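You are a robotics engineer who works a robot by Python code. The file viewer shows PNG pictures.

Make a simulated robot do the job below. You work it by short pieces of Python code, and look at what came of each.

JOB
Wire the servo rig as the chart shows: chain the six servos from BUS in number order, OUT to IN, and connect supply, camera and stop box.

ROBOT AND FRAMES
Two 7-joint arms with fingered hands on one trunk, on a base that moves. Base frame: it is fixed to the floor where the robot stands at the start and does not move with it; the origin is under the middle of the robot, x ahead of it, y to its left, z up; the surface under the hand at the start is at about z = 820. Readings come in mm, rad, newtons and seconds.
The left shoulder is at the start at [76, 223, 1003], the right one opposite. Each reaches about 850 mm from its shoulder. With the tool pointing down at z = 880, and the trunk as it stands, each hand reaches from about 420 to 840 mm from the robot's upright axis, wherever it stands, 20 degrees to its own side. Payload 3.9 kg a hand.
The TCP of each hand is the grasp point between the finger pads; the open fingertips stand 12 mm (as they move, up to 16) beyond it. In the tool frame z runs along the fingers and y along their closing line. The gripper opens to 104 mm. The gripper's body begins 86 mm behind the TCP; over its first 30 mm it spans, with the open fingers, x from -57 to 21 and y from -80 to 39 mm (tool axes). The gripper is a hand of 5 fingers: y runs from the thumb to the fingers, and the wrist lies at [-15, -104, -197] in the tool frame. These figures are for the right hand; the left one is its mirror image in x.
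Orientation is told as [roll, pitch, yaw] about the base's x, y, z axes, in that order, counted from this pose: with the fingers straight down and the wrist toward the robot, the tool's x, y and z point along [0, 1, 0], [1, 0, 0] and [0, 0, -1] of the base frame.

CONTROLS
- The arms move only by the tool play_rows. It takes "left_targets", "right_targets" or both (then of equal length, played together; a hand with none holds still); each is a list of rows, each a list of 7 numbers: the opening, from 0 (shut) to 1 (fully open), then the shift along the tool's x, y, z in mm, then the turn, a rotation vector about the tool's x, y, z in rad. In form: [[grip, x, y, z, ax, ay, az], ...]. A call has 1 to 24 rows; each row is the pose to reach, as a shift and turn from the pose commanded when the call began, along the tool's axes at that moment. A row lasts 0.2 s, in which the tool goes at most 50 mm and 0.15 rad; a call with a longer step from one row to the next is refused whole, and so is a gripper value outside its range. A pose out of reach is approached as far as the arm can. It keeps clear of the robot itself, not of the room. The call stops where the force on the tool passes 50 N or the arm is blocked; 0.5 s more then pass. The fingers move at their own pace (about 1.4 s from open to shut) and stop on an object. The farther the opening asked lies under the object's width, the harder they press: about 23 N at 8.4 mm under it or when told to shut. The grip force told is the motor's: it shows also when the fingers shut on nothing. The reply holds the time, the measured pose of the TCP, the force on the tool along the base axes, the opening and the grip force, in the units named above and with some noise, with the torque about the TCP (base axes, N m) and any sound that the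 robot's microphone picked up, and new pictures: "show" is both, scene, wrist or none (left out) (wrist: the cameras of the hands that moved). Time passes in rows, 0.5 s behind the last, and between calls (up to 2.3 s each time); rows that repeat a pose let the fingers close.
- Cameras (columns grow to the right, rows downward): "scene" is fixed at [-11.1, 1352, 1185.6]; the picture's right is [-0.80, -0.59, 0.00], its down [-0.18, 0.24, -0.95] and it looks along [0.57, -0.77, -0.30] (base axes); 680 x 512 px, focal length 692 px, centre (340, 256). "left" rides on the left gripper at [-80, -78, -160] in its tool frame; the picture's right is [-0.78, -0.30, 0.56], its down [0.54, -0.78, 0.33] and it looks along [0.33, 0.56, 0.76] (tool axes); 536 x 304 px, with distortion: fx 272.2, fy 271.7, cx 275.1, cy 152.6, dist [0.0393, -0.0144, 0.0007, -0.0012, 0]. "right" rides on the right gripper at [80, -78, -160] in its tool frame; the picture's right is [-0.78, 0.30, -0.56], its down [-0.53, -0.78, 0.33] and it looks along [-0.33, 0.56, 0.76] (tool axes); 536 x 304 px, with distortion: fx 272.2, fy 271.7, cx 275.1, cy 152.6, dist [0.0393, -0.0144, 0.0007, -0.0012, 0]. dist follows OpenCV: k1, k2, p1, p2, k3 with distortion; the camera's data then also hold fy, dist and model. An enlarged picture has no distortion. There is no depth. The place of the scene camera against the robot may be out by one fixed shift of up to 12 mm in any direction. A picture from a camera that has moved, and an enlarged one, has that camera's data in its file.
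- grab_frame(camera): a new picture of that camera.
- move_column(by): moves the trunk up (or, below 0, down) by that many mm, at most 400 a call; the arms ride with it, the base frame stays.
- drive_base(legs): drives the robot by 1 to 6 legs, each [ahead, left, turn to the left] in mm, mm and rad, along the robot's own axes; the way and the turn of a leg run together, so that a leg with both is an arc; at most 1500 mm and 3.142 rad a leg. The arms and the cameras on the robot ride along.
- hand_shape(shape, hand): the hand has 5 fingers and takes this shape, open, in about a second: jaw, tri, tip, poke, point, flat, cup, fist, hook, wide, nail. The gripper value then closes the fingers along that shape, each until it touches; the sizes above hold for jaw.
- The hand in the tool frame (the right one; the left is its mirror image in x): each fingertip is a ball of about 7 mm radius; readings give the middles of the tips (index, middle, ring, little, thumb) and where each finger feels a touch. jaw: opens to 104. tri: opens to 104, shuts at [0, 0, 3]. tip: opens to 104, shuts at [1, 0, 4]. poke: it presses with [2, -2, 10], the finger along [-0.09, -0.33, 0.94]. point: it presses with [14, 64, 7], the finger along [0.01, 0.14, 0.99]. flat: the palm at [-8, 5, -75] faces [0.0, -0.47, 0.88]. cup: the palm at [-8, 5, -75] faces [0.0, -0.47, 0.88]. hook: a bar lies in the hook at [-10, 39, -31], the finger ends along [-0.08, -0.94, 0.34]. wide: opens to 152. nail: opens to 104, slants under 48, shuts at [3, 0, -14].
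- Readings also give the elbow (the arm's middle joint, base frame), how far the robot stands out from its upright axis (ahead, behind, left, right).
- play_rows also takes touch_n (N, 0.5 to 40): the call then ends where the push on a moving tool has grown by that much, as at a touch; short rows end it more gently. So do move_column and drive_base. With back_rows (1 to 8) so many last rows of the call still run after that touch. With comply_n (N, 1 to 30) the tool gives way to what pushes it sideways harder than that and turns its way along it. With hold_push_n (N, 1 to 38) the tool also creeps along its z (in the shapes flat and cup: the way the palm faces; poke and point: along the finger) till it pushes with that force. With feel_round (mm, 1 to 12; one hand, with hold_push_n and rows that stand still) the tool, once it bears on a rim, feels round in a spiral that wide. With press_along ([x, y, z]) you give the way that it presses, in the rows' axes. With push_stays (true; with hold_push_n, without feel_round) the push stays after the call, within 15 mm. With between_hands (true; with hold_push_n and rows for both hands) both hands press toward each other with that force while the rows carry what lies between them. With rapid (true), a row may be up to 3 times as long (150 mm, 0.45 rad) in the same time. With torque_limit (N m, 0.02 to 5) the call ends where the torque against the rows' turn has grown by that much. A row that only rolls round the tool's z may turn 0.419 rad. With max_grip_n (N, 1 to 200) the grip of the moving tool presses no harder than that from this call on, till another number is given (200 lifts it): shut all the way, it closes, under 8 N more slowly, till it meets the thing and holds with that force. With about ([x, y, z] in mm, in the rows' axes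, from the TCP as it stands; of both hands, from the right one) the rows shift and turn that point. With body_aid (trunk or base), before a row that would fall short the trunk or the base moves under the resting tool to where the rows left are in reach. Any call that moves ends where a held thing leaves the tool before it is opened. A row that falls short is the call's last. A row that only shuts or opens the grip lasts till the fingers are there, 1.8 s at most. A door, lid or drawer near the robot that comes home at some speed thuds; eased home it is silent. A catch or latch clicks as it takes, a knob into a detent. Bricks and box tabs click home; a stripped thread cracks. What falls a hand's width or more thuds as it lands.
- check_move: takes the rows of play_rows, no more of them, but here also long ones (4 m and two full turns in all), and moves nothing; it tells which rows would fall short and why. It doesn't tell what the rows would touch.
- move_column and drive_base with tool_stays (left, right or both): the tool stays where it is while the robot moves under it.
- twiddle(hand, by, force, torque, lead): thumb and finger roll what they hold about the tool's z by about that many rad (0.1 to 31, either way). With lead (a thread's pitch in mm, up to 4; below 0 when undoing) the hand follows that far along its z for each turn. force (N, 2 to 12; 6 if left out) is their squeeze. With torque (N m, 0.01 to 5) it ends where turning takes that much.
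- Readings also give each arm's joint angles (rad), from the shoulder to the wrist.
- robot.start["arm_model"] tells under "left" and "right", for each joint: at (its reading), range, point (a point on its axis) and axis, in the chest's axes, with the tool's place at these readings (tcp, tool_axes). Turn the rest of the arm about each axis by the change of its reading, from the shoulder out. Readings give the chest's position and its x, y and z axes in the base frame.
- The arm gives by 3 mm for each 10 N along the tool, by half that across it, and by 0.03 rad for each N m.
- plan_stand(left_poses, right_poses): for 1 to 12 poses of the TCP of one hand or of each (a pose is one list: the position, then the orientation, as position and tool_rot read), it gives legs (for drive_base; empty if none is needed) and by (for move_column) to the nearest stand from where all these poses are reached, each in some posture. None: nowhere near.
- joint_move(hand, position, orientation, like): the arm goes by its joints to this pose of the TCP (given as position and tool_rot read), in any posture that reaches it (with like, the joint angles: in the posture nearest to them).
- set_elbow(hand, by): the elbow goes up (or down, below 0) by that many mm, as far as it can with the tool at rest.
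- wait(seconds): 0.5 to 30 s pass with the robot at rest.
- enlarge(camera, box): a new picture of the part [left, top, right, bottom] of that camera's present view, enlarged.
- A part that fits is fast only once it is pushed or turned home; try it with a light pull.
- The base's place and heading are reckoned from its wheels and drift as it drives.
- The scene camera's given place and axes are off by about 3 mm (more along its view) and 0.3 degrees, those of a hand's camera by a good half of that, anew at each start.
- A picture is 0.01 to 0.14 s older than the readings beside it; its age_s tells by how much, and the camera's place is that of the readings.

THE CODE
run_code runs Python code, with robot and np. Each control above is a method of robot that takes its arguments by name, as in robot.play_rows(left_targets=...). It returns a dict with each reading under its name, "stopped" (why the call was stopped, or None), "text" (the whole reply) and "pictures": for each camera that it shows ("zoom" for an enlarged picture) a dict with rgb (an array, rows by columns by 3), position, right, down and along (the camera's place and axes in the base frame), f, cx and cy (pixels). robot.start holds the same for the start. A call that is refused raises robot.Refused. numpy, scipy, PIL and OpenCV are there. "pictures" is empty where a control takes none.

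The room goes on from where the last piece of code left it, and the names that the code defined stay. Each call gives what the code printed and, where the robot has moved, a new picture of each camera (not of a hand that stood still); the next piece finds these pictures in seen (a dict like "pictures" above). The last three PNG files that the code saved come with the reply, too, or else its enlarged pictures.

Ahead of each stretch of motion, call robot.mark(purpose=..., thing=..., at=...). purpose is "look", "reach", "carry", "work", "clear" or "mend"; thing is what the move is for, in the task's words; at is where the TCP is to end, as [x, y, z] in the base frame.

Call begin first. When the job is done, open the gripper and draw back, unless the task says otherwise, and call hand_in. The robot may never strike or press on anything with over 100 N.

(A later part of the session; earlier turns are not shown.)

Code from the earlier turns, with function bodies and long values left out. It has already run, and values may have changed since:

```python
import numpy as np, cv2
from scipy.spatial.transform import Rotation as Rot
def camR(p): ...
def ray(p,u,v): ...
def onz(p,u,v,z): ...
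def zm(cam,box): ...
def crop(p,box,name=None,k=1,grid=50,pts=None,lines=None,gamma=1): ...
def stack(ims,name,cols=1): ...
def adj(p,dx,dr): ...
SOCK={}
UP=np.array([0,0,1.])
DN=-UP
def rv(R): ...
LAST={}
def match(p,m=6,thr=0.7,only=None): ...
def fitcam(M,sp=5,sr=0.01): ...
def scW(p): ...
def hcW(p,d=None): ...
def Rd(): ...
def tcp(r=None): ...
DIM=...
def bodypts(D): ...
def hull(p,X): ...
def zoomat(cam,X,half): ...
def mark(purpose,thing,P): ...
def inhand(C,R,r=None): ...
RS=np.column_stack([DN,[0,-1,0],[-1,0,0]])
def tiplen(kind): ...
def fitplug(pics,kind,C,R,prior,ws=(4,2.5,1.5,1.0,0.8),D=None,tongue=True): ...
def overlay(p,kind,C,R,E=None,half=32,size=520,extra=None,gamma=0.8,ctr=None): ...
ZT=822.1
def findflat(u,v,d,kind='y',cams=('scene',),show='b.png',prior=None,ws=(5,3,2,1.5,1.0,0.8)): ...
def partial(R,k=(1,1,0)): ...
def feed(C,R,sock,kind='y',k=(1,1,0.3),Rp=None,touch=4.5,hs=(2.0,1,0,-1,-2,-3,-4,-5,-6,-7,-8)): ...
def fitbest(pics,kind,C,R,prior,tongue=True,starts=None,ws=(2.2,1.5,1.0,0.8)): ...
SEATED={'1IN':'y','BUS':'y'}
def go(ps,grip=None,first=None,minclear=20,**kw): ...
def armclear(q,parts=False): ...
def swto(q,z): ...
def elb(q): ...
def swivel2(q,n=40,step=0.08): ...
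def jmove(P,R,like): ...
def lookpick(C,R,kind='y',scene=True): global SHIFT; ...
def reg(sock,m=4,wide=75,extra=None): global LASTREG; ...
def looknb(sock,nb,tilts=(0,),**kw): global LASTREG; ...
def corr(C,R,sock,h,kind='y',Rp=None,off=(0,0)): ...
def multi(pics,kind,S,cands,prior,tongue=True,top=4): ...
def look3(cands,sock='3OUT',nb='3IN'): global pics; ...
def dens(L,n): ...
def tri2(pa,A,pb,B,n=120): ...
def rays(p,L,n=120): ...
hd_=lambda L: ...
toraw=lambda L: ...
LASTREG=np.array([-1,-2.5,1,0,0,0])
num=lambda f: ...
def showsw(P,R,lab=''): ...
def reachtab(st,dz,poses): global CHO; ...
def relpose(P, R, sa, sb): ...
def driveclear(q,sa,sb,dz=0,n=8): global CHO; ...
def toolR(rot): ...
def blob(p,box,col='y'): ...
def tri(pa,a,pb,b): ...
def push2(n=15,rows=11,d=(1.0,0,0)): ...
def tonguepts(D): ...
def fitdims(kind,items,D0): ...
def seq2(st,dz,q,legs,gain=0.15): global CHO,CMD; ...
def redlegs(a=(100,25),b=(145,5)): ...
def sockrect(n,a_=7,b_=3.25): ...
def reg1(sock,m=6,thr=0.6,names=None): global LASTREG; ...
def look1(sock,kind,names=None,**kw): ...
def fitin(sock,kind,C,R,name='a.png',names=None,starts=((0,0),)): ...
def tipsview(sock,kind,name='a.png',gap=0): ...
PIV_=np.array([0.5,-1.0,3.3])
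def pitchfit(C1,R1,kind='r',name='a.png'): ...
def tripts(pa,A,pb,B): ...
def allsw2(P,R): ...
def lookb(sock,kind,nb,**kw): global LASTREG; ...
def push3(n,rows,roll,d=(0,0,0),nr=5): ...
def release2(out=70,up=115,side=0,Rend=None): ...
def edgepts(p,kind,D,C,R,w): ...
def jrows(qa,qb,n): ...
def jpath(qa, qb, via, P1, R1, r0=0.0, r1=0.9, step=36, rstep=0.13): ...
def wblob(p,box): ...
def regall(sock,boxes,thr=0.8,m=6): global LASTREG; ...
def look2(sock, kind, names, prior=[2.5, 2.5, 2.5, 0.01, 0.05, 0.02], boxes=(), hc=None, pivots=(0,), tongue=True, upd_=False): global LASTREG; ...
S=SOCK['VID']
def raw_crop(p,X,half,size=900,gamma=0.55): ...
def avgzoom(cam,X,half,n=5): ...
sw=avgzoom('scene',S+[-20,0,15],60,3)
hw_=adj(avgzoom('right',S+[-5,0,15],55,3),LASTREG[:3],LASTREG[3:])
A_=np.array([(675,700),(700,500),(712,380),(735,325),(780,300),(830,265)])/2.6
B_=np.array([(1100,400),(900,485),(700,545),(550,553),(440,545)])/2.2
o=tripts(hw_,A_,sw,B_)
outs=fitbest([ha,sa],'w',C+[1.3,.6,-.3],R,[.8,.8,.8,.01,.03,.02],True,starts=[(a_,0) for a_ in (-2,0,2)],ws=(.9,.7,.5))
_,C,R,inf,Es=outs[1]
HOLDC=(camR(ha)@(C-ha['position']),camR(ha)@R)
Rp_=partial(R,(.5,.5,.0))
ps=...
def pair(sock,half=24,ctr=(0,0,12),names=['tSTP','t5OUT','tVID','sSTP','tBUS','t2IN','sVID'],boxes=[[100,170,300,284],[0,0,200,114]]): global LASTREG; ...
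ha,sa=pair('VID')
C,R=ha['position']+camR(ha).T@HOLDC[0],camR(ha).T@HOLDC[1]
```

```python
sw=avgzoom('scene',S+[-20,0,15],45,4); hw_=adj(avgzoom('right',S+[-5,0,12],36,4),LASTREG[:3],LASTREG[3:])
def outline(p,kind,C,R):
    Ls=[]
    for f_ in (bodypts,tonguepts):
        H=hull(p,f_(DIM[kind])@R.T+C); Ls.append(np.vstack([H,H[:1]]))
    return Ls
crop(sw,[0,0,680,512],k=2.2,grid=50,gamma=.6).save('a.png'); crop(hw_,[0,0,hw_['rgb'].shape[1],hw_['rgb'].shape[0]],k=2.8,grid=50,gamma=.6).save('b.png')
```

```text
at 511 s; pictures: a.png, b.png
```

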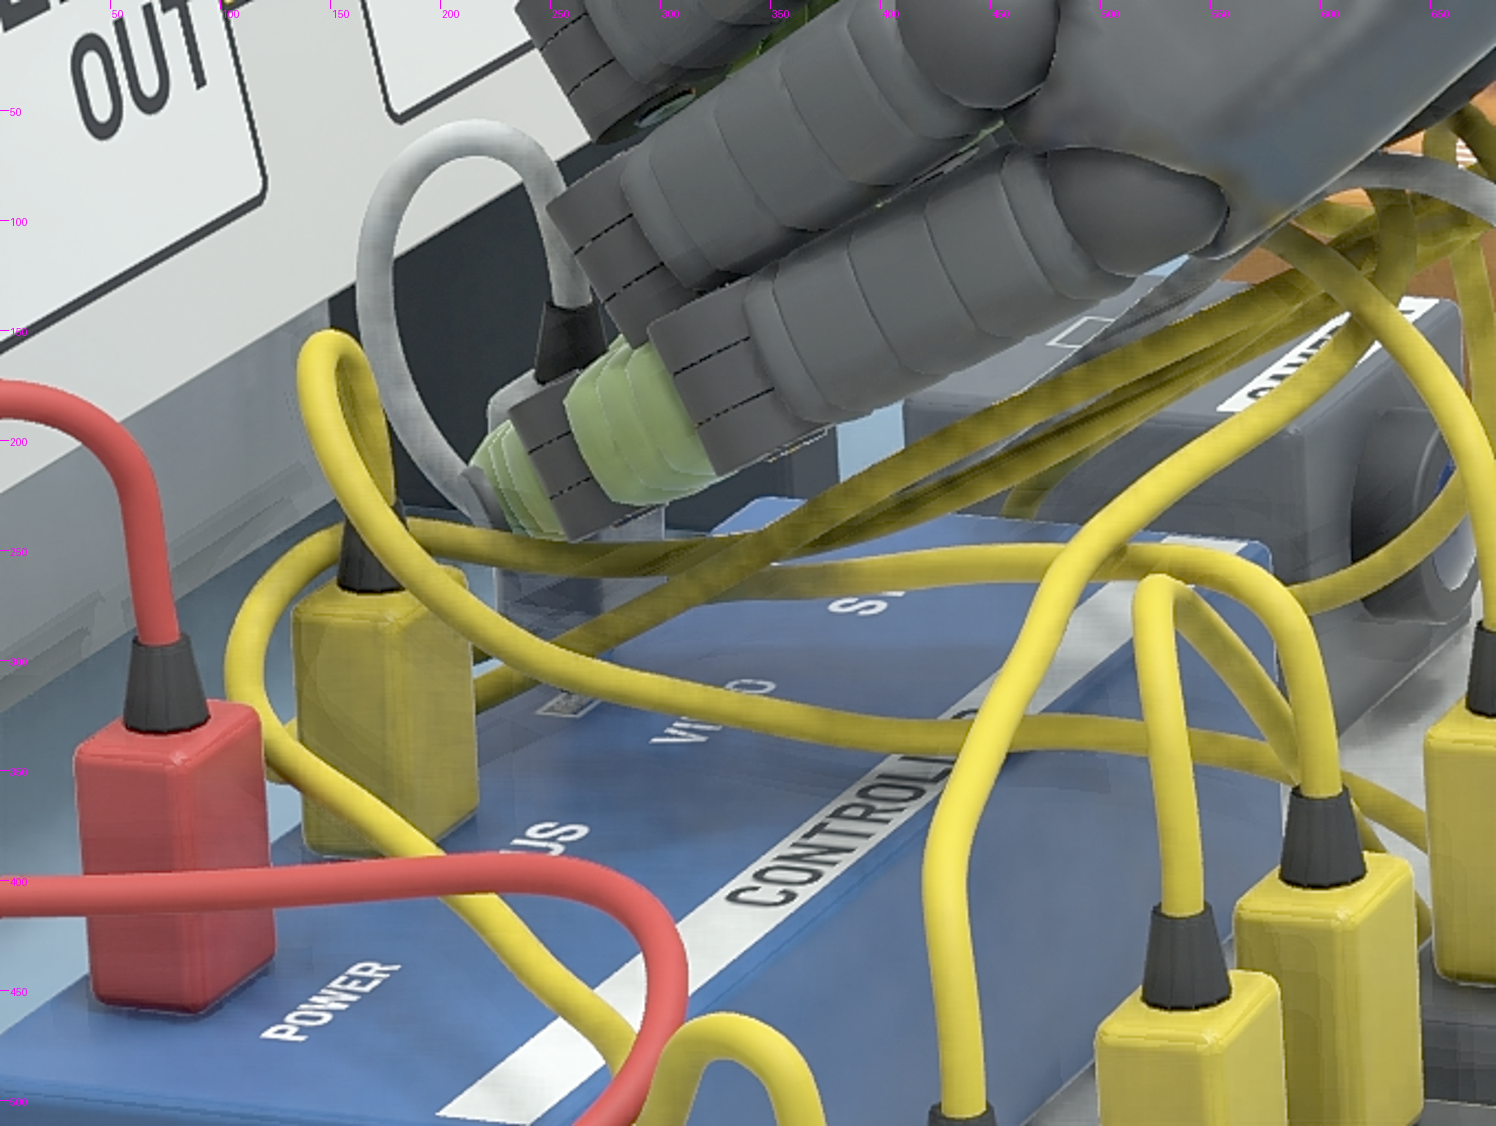

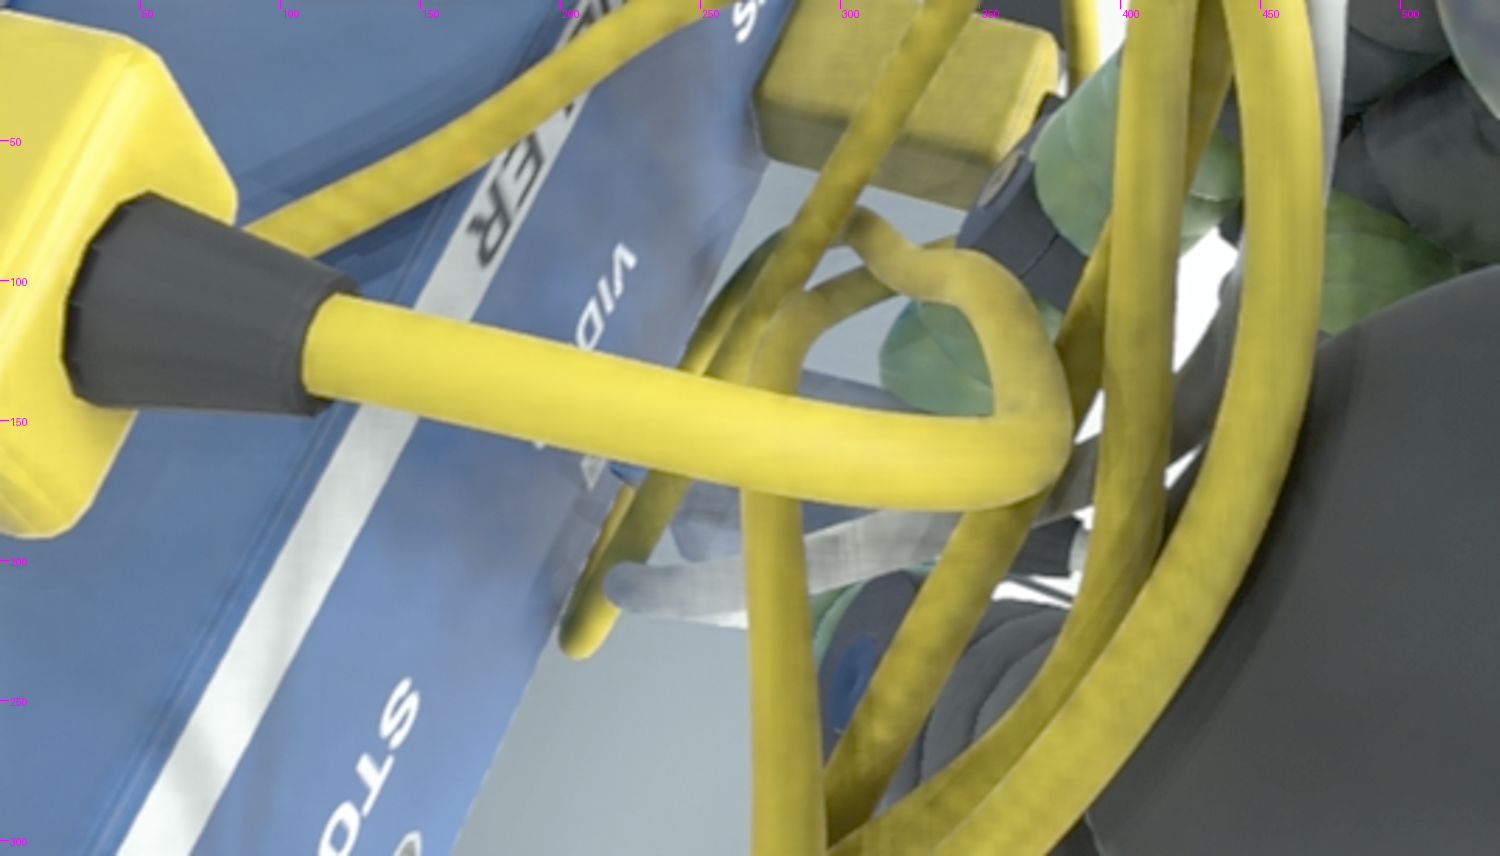

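```python
A_=np.array([(945,10),(880,125),(800,250),(740,355),(665,490),(635,545),(590,620)])/2.8
B_=np.array([(1040,558),(950,563),(850,574),(790,580),(725,585),(665,592)])/2.2
o=tripts(hw_,A_,sw,B_); print('1OUT strand rel. VID'); print(np.c_[o[:,:3]-S,o[:,3]].round(1))
# rays through the hand-view points of the strand: where they cross u=-8,-5,0,5
for x in [(700,425),(665,490),(635,545),(590,620),(578,645)]:
    d_=ray(hw_,*(np.array(x)/2.8)); print(x,[ (hw_['position']+d_*((S[0]+uu-hw_['position'][0])/d_[0])-S).round(1).tolist() for uu in (-12,-8,-4,0,6)])
A_=np.array([(1050,480),(900,525),(800,560),(700,588),(620,588)])/2.8
for x in A_:
    d_=ray(hw_,*x); print('white',[ (hw_['position']+d_*((S[0]+uu-hw_['position'][0])/d_[0])-S).round(1).tolist() for uu in (-30,-20,-12,-4,4)])
```

```text
1OUT strand rel. VID
[[-55.9  13.2  26.3   3.9]
 [-53.7  14.5  26.    3.1]
 [-51.4  15.9  25.7   2.4]
 [-49.1  17.3  25.5   1.7]
 [-46.9  18.7  25.1   1.1]
 [-44.6  20.1  24.8   0.6]
 [-42.4  21.5  24.4   0. ]
 [-37.8  18.4  22.6   0. ]
 [-31.2  11.2  19.3   0. ]
 [-24.1   3.2  15.7   0. ]
 [-18.6  -1.6  13.3   0. ]
 [-13.1  -6.1  11.1   0. ]
 [ -8.2  -9.6   9.1   0. ]
 [ -3.1 -13.2   7.    0. ]]
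(700, 425) [[-12.0, -2.8, 10.9], [-8.0, -1.1, 9.7], [-4.0, 0.5, 8.4], [0.0, 2.2, 7.2], [6.0, 4.7, 5.3]]
(665, 490) [[-12.0, -8.8, 10.5], [-8.0, -7.3, 9.2], [-4.0, -5.8, 8.0], [0.0, -4.3, 6.7], [6.0, -2.0, 4.8]]
(635, 545) [[-12.0, -13.8, 10.1], [-8.0, -12.4, 8.8], [-4.0, -11.0, 7.6], [0.0, -9.6, 6.3], [6.0, -7.5, 4.4]]
(590, 620) [[-12.0, -20.4, 9.3], [-8.0, -19.2, 8.0], [-4.0, -18.0, 6.7], [0.0, -16.7, 5.4], [6.0, -14.9, 3.5]]
(578, 645) [[-12.0, -22.5, 9.2], [-8.0, -21.4, 7.9], [-4.0, -20.2, 6.7], [0.0, -19.0, 5.4], [6.0, -17.2, 3.5]]
white [[-30.0, -6.5, 41.6], [-20.0, -2.1, 40.1], [-12.0, 1.4, 39.0], [-4.0, 4.9, 37.8], [4.0, 8.4, 36.6]]
white [[-30.0, -13.0, 32.7], [-20.0, -9.0, 30.7], [-12.0, -5.8, 29.1], [-4.0, -2.7, 27.4], [4.0, 0.5, 25.8]]
white [[-30.0, -17.5, 27.1], [-20.0, -13.9, 24.6], [-12.0, -11.0, 22.7], [-4.0, -8.0, 20.8], [4.0, -5.1, 18.9]]
white [[-30.0, -21.6, 21.3], [-20.0, -18.2, 18.5], [-12.0, -15.5, 16.2], [-4.0, -12.8, 14.0], [4.0, -10.0, 11.8]]
white [[-30.0, -23.3, 16.0], [-20.0, -20.0, 12.9], [-12.0, -17.4, 10.4], [-4.0, -14.8, 7.9], [4.0, -12.1, 5.4]]
at 511 s; pictures: none, as the robot has not moved
```

```python
outs=fitbest([ha,sa],'w',C+[.3,.1,0],R,[.6,.6,.6,.01,.02,.02],True,starts=[(a_,0) for a_ in (-1,0,1)],ws=(.7,.5,.4))
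for sc,c_,r_,inf,_ in outs[:4]: print('  score',round(sc),'tip',c_+r_[:,0]*tiplen('w')-S,'turn',np.degrees(rv(RS@r_.T)),inf['n'],inf['med'])
_,C1,R1,inf,Es=outs[0]; ha['E'],sa['E']=Es
stack([overlay(q,'w',C1,R1,half=20,size=800,gamma=.6,extra=[sockrect('VID')],ctr=S+[0,0,15]) for q in (ha,sa)],'a.png',cols=2)
```

```text
score 115 tip [-1.34 -0.44  1.97] turn [-0.08  0.14  0.33] [50, 63, 0, 7] (0.14, 0.96)
  score 104 tip [-0.95 -0.12  1.71] turn [-0.39  0.29  0.47] [50, 53, 0, 7] (0.13, 0.95)
  score 102 tip [-0.02  0.12  1.34] turn [-0.11  0.73  0.35] [50, 53, 0, 8] (0.13, 0.92)
at 511 s; pictures: a.png
```

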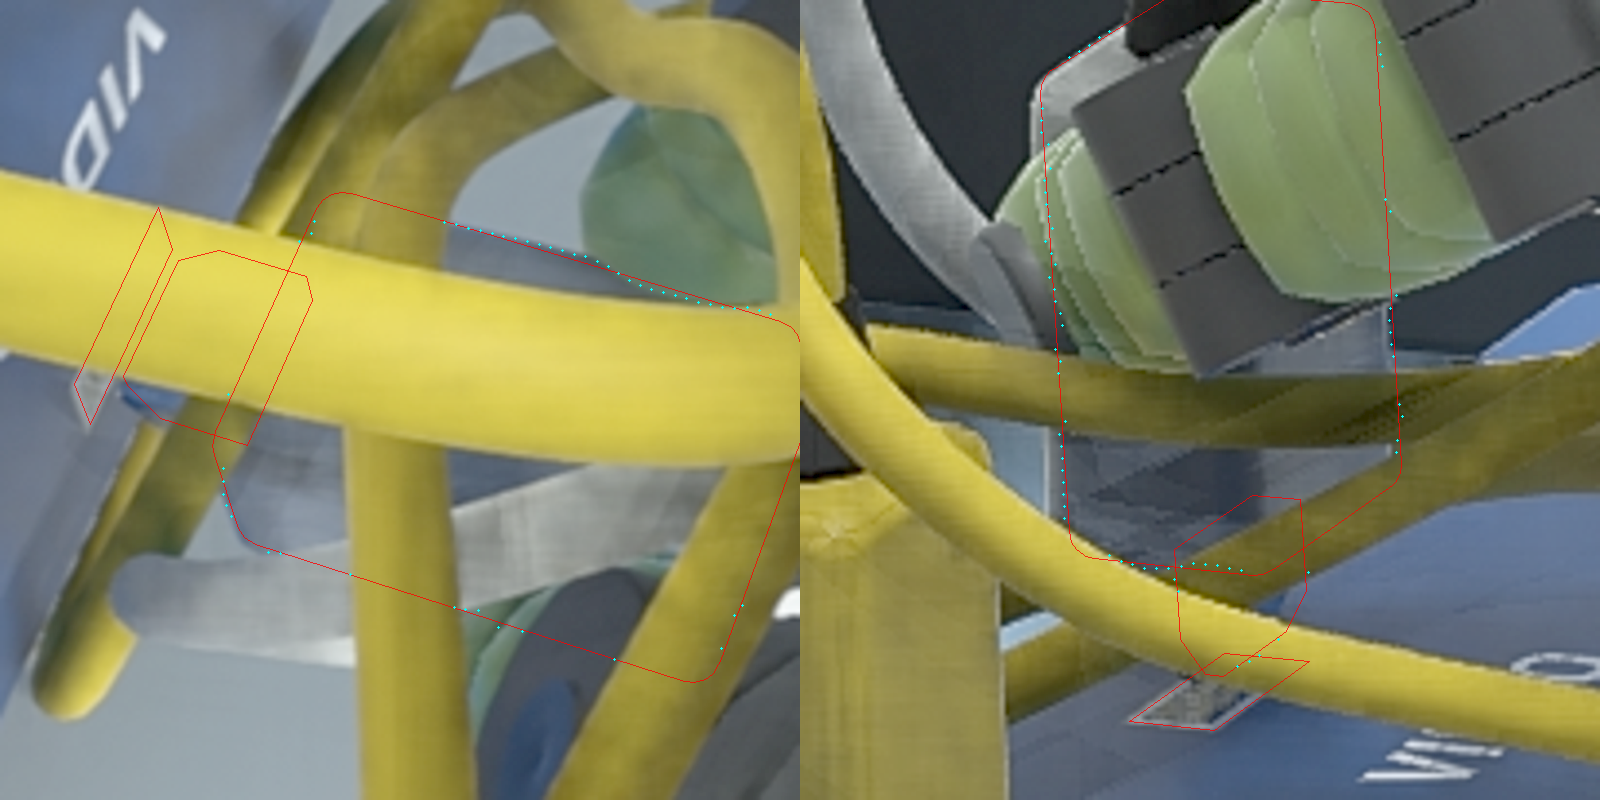

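```python
_,C,R,inf,Es=outs[2]
mark('work','white camera cable plug into controller VIDEO',tcp()[0]+DN*8)
d=feed(C,R,'VID','w',k=(.5,.5,.3))
ha,sa=pair('VID')
Cq,Rq=ha['position']+camR(ha).T@HOLDC[0],camR(ha).T@HOLDC[1]; print('tip',Cq+Rq[:,0]*tiplen('w')-S,'turn',np.degrees(rv(RS@Rq.T)))
stack([overlay(q,'w',Cq,Rq,half=24,size=800,gamma=.6,extra=[sockrect('VID')],ctr=S+[0,0,12]) for q in (ha,sa)],'a.png',cols=2)
```

```text
t 513.6 stop: stopped in row 10 (right hand): the force on the tool changed by as much as was asked; the commanded pose now lies on the row's line, as far along as the tool got | W [856.82 507.82 898.9 ] err [-0.89  0.25  4.81] [0.   0.15 0.51] F [-0.87  1.39  2.5 ] w 11.5 g 23.1 q [1.641, 0.775, -1.628, 1.251, 1.932, -0.443, -1.588] elb [ 443.  264. 1066.]
    right_touch : [[-0.5, 9.7, 4.7], None, None, None, [-1.3, -7.0, 2.2]]
    right joints allow a turn about the tool's z of : [0.349, -2.967]
    stops so far : 2
    stopped in row 10 (right hand) : the force on the tool changed by as much as was asked; the commanded pose now lies on the row's line, as far along as the tool got
depth by arm -3.2
reg [('tSTP', [-1.8, -0.5]), ('t5OUT', [-0.5, -0.7])] [-0.02  0.07  0.59 -0.03 -0.42  0.18] 0.0
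tip [-1.32  0.94 -2.5 ] turn [-0.33  0.54 -0.23]
at 514 s; pictures: scene, right, a.png
```

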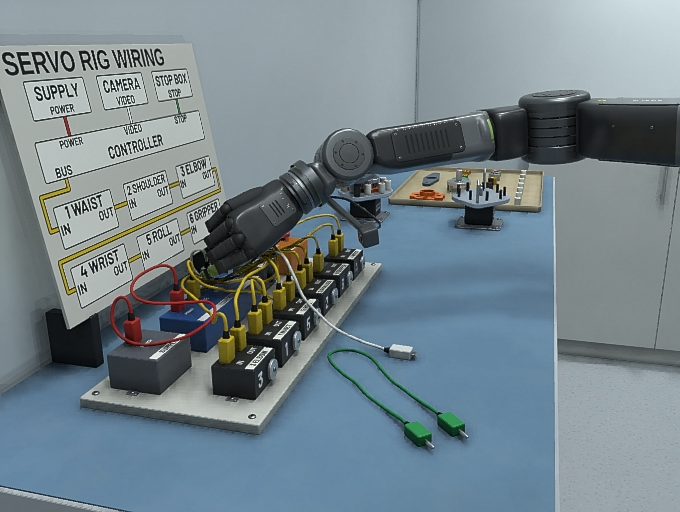

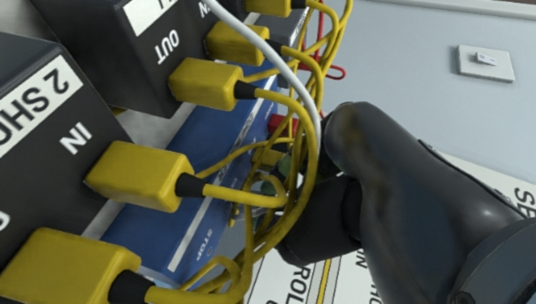

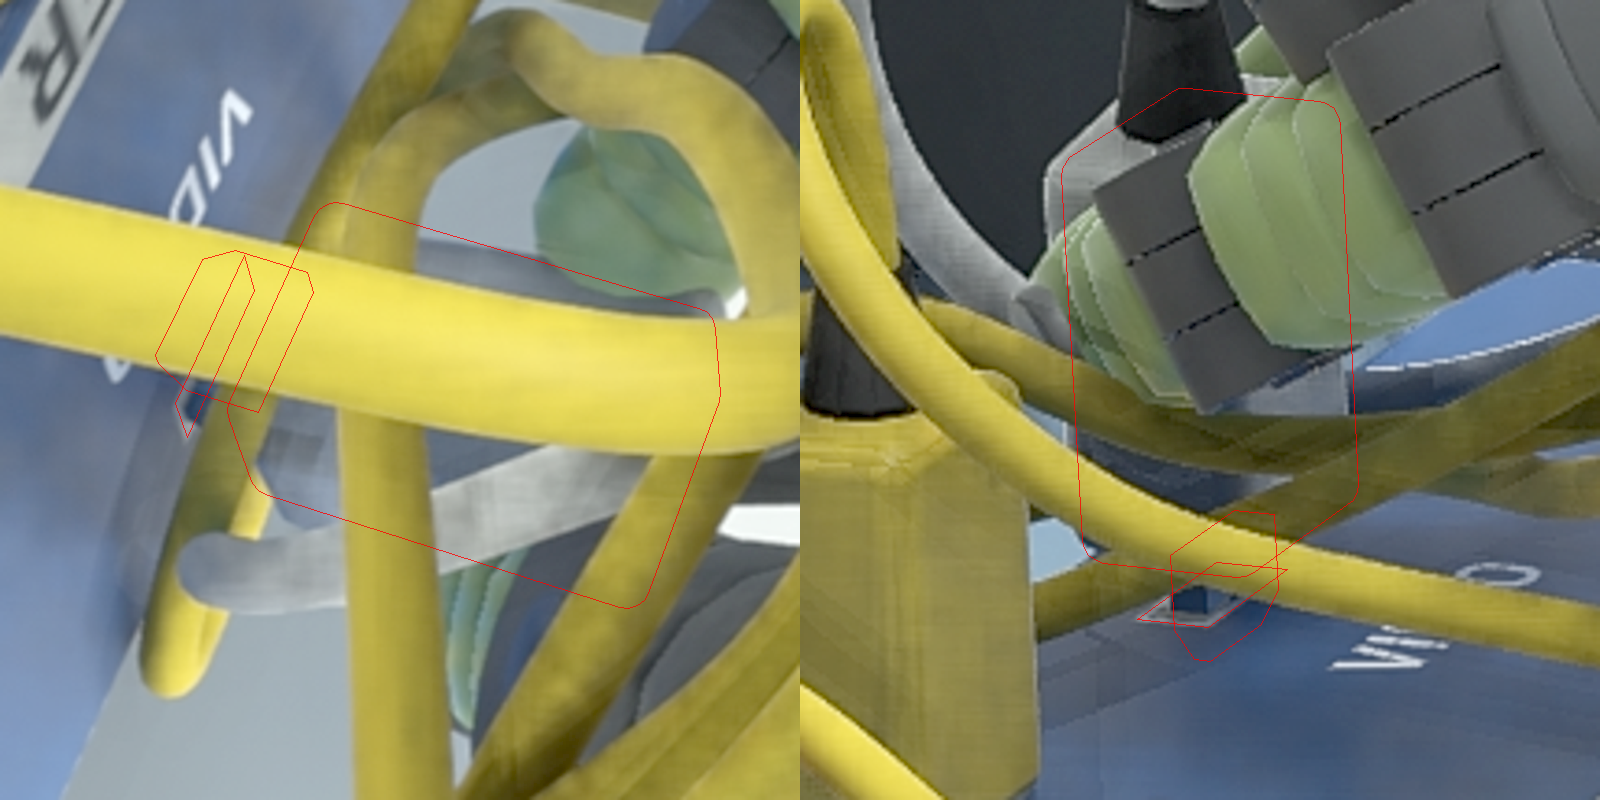

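```python
r=push2(15,11,(1.2,-0.8,0))
ha,sa=pair('VID')
Cs=S+UP*DIM['w'][0]/2
stack([overlay(q,'w',Cs,RS,half=24,size=800,gamma=.6,extra=[sockrect('VID')],ctr=S+[0,0,12]) for q in (ha,sa)],'a.png',cols=2)
```

```text
t 516.0 stop: None | W [856.05 510.35 893.6 ] err [-1.97  3.32 -5.3 ] [ 0.46 -0.8   0.02] F [-1.81  2.9  13.7 ] w 11.5 g 23.0 q [1.611, 0.773, -1.607, 1.248, 1.936, -0.428, -1.614] elb [ 443.  263. 1060.]
    right_mean force : [-3.28, 2.68, 12.93]
    right_touch : [[0.5, 9.0, 3.3], None, None, None, [-3.5, -5.4, 2.1]]
    right joints allow a turn about the tool's z of : [0.349, -3.142]
    stops so far : 2
reg [('tSTP', [-1.0, -0.9]), ('t5OUT', [0.3, -1.5])] [-1.04  0.58  0.79  0.46  0.69 -0.5 ] 0.02
at 516 s; pictures: scene, right, a.png
```

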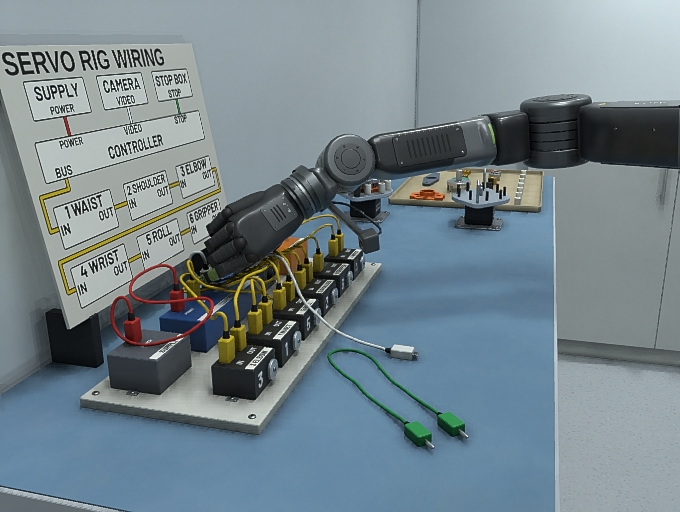

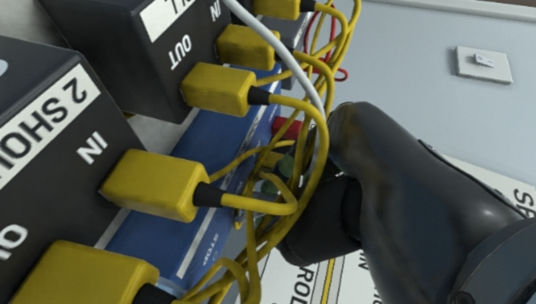

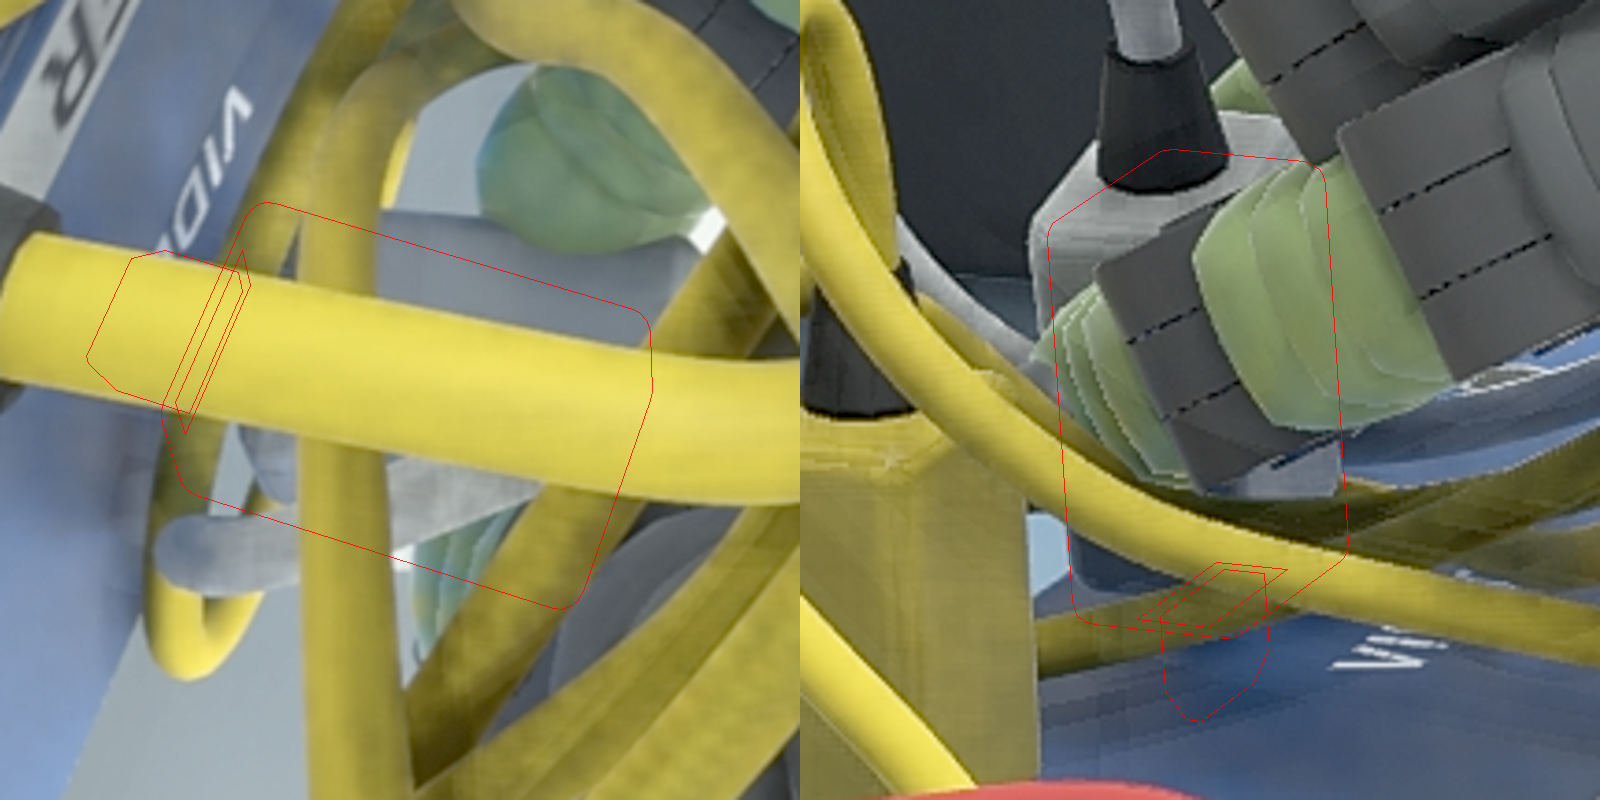

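```python
outs=[]
for tu in (6,9,12):
  for dz in (-3,-4):
    R_=Rot.from_rotvec(np.radians([-tu,0,0])).as_matrix()@RS; C_=S+UP*dz-R_[:,0]*tiplen('w')+[0,-0.6,0]
    c_,r_,inf=fitplug([ha,sa],'w',C_,R_,[1,1,1,.05,.05,.05],ws=(1.2,.9,.7,.5),tongue=False); outs.append((sum(inf['n'])*inf['med'][1] if inf['med'] else 0,c_,r_,inf,[list(p['E']) for p in (ha,sa)]))
outs.sort(key=lambda o:-o[0])
for sc,c_,r_,inf,_ in outs[:4]: print('  score',round(sc),'tip',c_+r_[:,0]*tiplen('w')-S,'turn',np.degrees(rv(RS@r_.T)),inf['n'],inf['med'])
_,C1,R1,inf,Es=outs[0]; ha['E'],sa['E']=Es
stack([overlay(q,'w',C1,R1,half=24,size=800,gamma=.6,extra=[sockrect('VID')],ctr=S+[0,0,14]) for q in (ha,sa)],'a.png',cols=2)
print(LAST['right_fingertips'],LAST['right_torque'] if 'right_torque' in LAST else [k for k in LAST]); P_,R_=tcp(); print([ (P_+R_@np.array(f)-S).round(1) for f in LAST['right_fingertips']]); print(PIV_)
```

```text
score 107 tip [-0.56  0.3  -3.17] turn [ 6.28 -0.12  0.37] [56, 75, 0, 0] (0.18, 0.82)
  score 98 tip [-0.31 -0.79 -3.02] turn [10.02  1.   -0.52] [49, 73, 0, 0] (0.15, 0.8)
  score 96 tip [-0.26 -1.32 -2.9 ] turn [12.35  1.39 -0.41] [44, 72, 0, 0] (0.17, 0.83)
  score 96 tip [-0.04  0.33 -2.74] turn [5.07 0.25 0.94] [54, 71, 0, 0] (0.16, 0.77)
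[[1.0, 13.1, 3.5], [-7.3, -1.6, -57.9], [-25.0, -6.0, -64.8], [-38.1, -6.8, -70.3], [-3.7, -10.8, 2.6]] ['stopped', 'text', 't', 'left_position', 'left_tool_rot', 'left_force', 'left_mean force', 'left_ft_torque', 'left_gripper_width', 'left_grip_force', 'left_shape', 'left_fingertips', 'left_joint angles', 'left_elbow', 'right_position', 'right_tool_rot', 'right_force', 'right_mean force', 'right_ft_torque', 'right_gripper_width', 'right_grip_force', 'right_shape', 'right_fingertips', 'right_touch', 'right_joint angles', 'right_elbow', "right joints allow a turn about the tool's z of", 'trunk travel left (down, up)', 'robot x, y, heading', 'stands out', 'chest position', 'chest axes', 'stops so far', 'pictures']
[array([-3.3, 18.7, 17.1]), array([-47.9,   4.7,  60.4]), array([-43. ,   0.6,  78.9]), array([-39.6,  -0. ,  92.7]), array([-1.3, -5.2, 21.8])]
[ 0.5 -1.   3.3]
at 516 s; pictures: a.png
```

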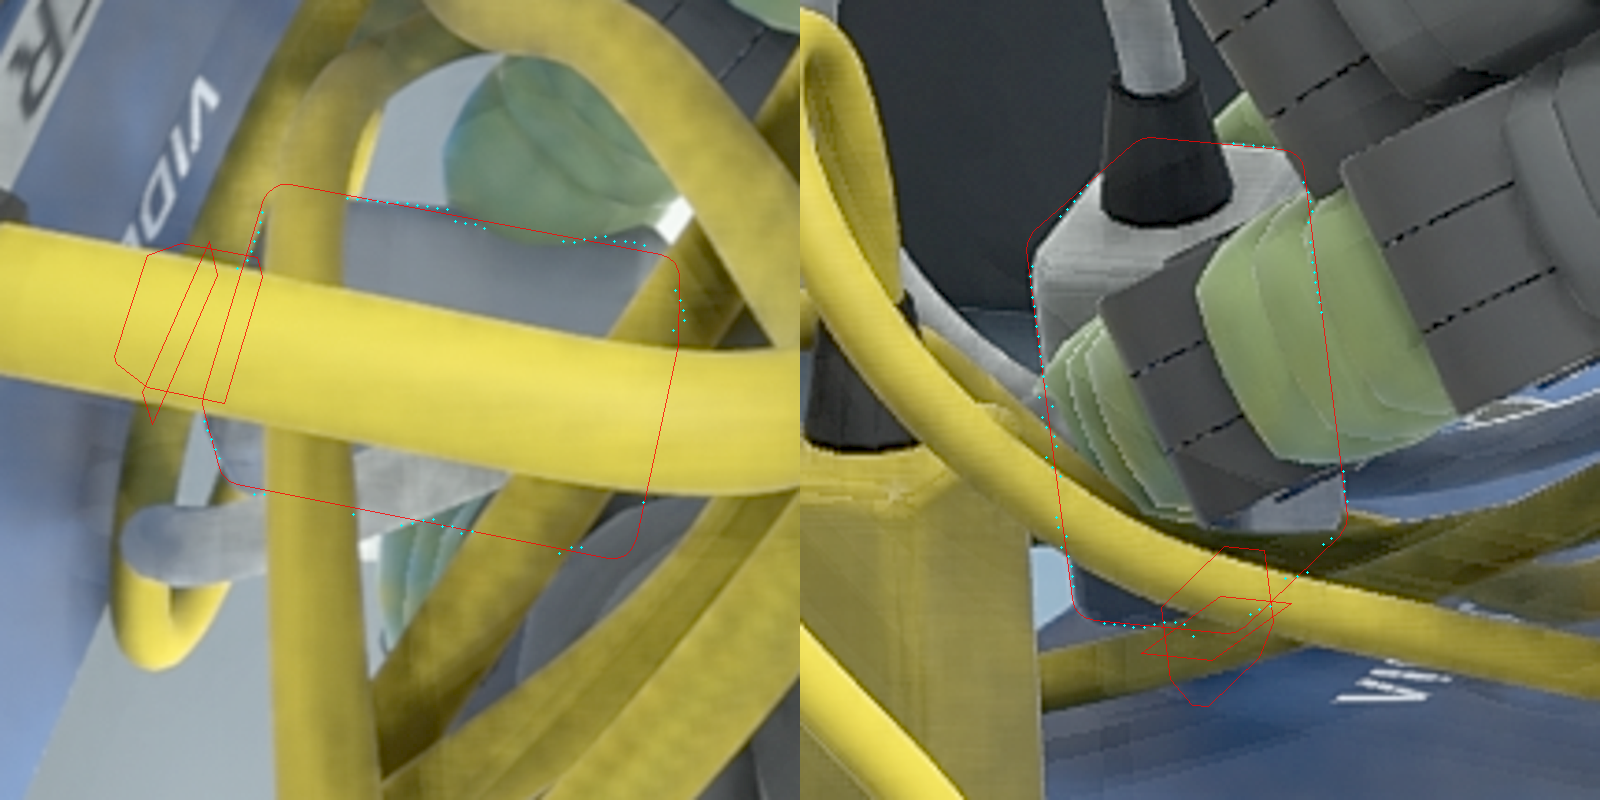

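```python
r=push3(8,6,9,(0.8,-2.8,0),nr=4)
def fitlean(sock,kind,tus=(-3,0,3,6,9),dzs=(-3,-5,-6.5),**kw):
    global ha,sa
    S=SOCK[sock]; ha,sa=pair(sock,**kw); outs=[]
    for tu in tus:
      for dz in dzs:
        R_=Rot.from_rotvec(np.radians([-tu,0,0])).as_matrix()@RS; C_=S+UP*dz-R_[:,0]*tiplen(kind)
        c_,r_,inf=fitplug([ha,sa],kind,C_,R_,[1,1,1,.05,.05,.05],ws=(1.2,.9,.7,.5),tongue=False); outs.append((sum(inf['n'])*inf['med'][1] if inf['med'] else 0,c_,r_,inf,[list(p['E']) for p in (ha,sa)]))
    outs.sort(key=lambda o:-o[0])
    for sc,c_,r_,inf,_ in outs[:4]: print('  score',round(sc),'tip',c_+r_[:,0]*tiplen(kind)-S,'turn',np.degrees(rv(RS@r_.T)),inf['n'],inf['med'])
    _,C1,R1,inf,Es=outs[0]; ha['E'],sa['E']=Es
    stack([overlay(q,kind,C1,R1,half=24,size=800,gamma=.6,extra=[sockrect(sock)],ctr=S+[0,0,14]) for q in (ha,sa)],'a.png',cols=2)
    P_,R_=tcp(); print('index, thumb',[ (P_+R_@np.array(LAST['right_fingertips'][i])-S).round(1) for i in (0,4)]); return C1,R1
C1,R1=fitlean('VID','w')
```

```text
t 517.5 stop: None | W [857.73 506.53 894.9 ] err [ 0.79 -0.93  1.18] [-0.18  0.1  -0.13] F [-2.47  2.83  8.6 ] w 11.4 g 23.2 q [1.599, 0.801, -1.625, 1.29, 1.908, -0.304, -1.463] elb [ 436.  257. 1053.]
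    right_mean force : [-2.95, 3.62, 10.03]
    right_touch : [[0.1, 9.4, 4.0], None, None, None, [-3.0, -5.3, 1.3]]
    right joints allow a turn about the tool's z of : [6.109, -3.316]
    stops so far : 2
[1.0, 13.1, 3.5] [-3.7, -10.8, 2.6]
reg [('tSTP', [-5.0, -0.4]), ('t5OUT', [-1.4, -1.6])] [-0.55 -0.21  1.59  0.46  0.63 -1.05] 0.02
  score 122 tip [-0.3   0.02 -3.37] turn [ 0.16 -0.94  0.55] [72, 70, 0, 0] (0.15, 0.86)
  score 115 tip [-0.28 -0.09 -3.01] turn [-1.76 -2.2   0.47] [71, 67, 0, 0] (0.18, 0.83)
  score 113 tip [ 0.21  0.85 -4.27] turn [-4.28 -0.44  2.52] [71, 65, 0, 0] (0.14, 0.83)
  score 112 tip [-1.02 -1.37 -3.  ] turn [ 4.23 -1.56  2.39] [71, 72, 0, 0] (0.12, 0.78)
index, thumb [array([-0.4, 14.8, 20.1]), array([-0.7, -9.5, 21.8])]
at 517 s; pictures: scene, right, a.png
```

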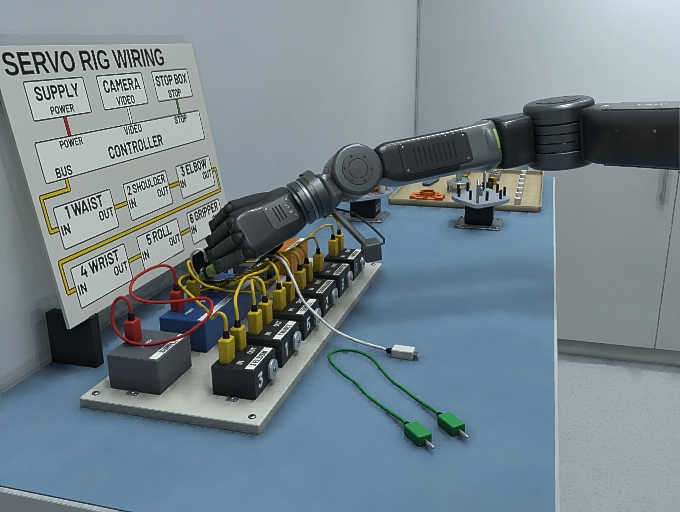

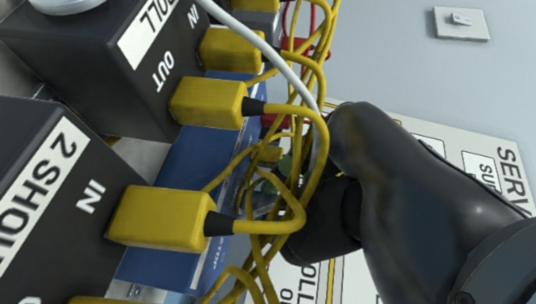

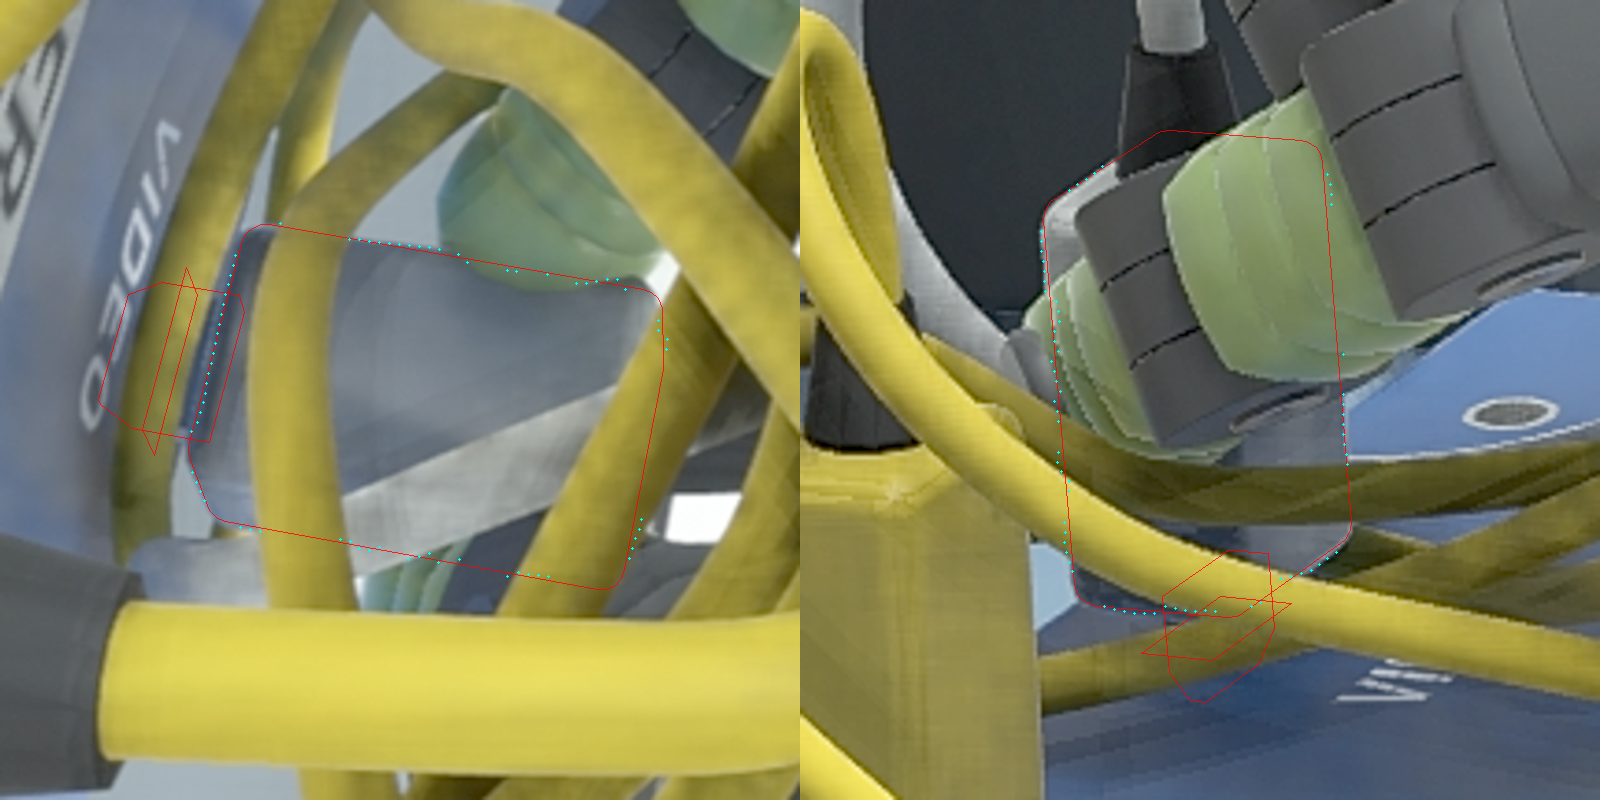

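```python
r=push3(18,9,4,(0.3,-1.3,0),nr=3)
C1,R1=fitlean('VID','w')
```

```text
t 519.6 stop: None | W [858.13 507.02 888.9 ] err [ 0.06  1.84 -6.05] [ 0.4  -0.5   0.11] F [-4.09  2.79 17.4 ] w 11.5 g 23.3 q [1.564, 0.808, -1.616, 1.297, 1.904, -0.232, -1.422] elb [ 435.  253. 1048.]
    right_mean force : [-4.53, 2.61, 15.82]
    right_touch : [[0.1, 9.8, 4.3], None, None, None, [-4.8, -5.2, 1.2]]
    right joints allow a turn about the tool's z of : [0.175, -3.316]
    heard : snap
    stops so far : 2
[-0.8, 14.1, 3.8] [-6.1, -9.9, 0.9]
reg [('t2IN', [-3.6, 0.1])] [ 0.96 -0.55  1.62 -0.02 -0.26 -0.1 ] 0.01
  score 105 tip [-0.94 -0.22 -4.83] turn [ 0.29 -2.23  1.48] [49, 78, 0, 0] (0.17, 0.83)
  score 102 tip [-0.05  0.14 -6.67] turn [-5.98 -0.14  0.35] [51, 77, 0, 0] (0.18, 0.8)
  score 96 tip [ 0.27 -1.07 -5.46] turn [ 3.06  2.47 -0.17] [42, 72, 0, 0] (0.14, 0.84)
  score 93 tip [ 0.13 -0.85 -4.89] turn [-1.9   0.64  1.03] [57, 71, 0, 0] (0.19, 0.73)
index, thumb [array([ 1.9, 15.8, 16.3]), array([-0.6, -8.7, 18.1])]
at 520 s; pictures: scene, right, a.png
```

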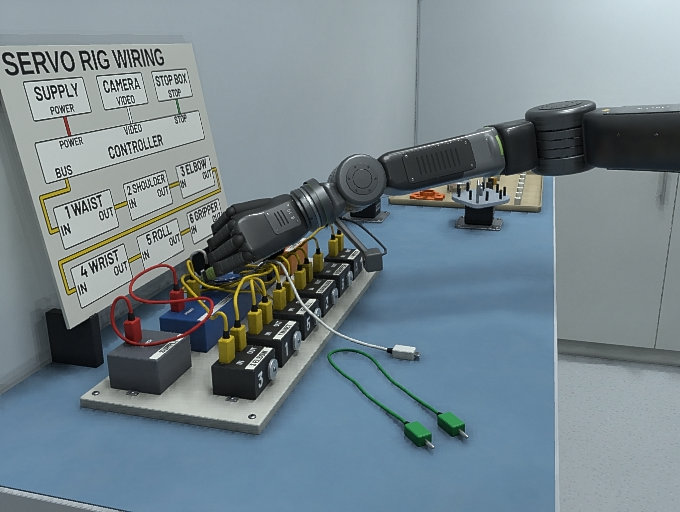

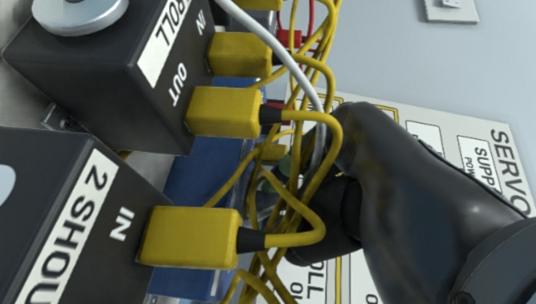

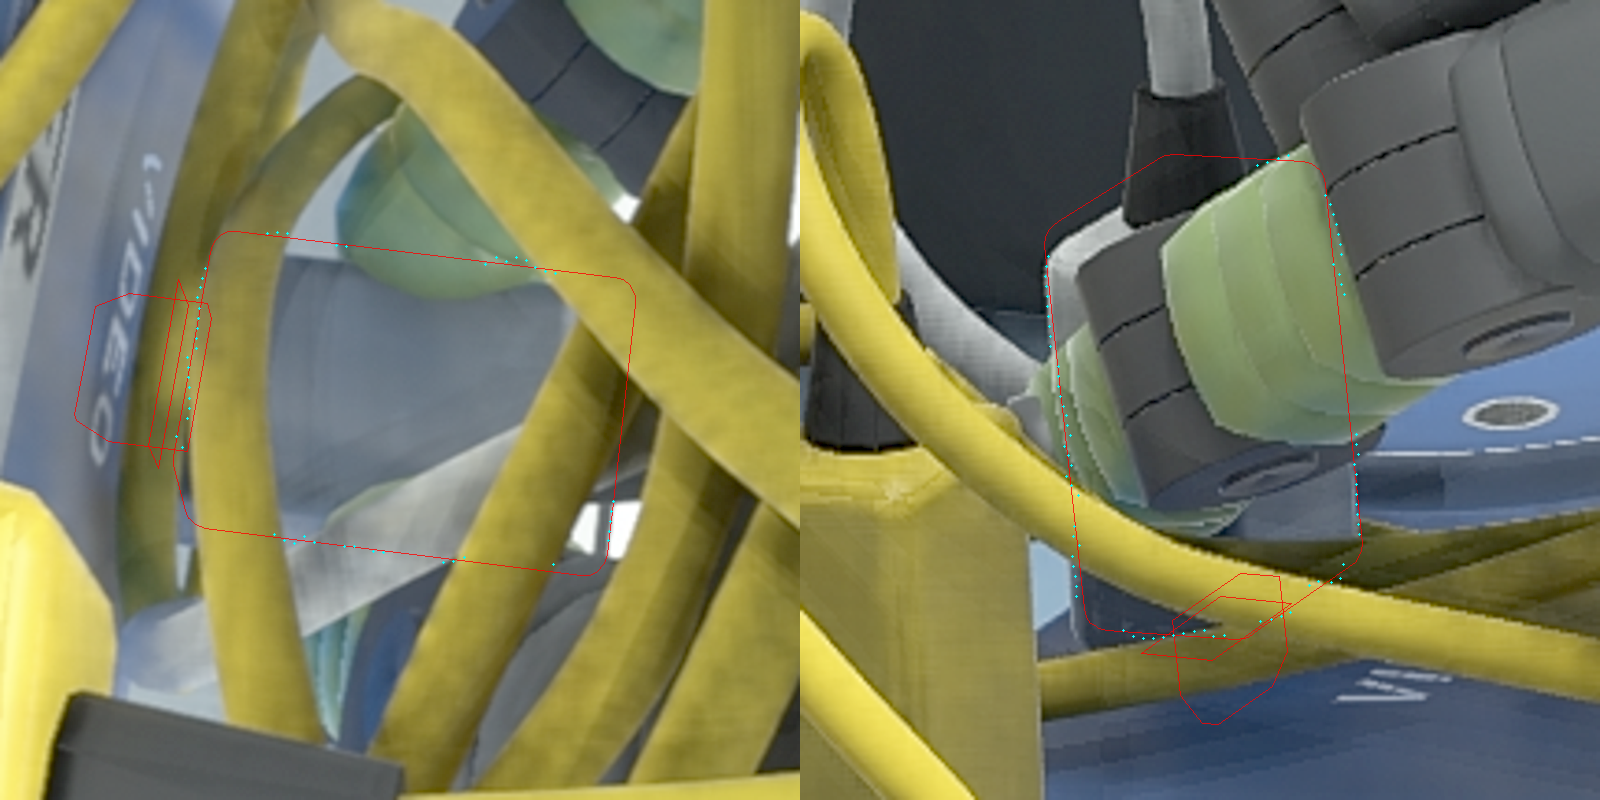

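```python
SEATED['VID']='w'
pic=scW(robot.grab_frame(camera='scene')['pictures']['scene']); X=onz(pic,403,353,ZT+6); print(X)
for ps_ in (165,175,185):
    Cy,Ry=findflat(X[0],X[1],ps_,'w')
Cy,Ry=pitchfit(Cy,Ry,'w')
```

```text
[597.68 533.4  828.1 ]
plug [598.5  531.   827.75] -137.4 [60, 6] (0.41, 0.33)
plug [596.95 530.64 827.75] 173.6 [90, 11] (0.16, 0.72)
plug [597.66 530.61 827.76] -175.0 [96, 6] (0.33, 0.45)
[597.71 530.58 827.82] -175.34349581644653 nose up 1.7395711425239146 [96, 5] (0.33, 0.45)
at 520 s; pictures: b.png, a.png
```

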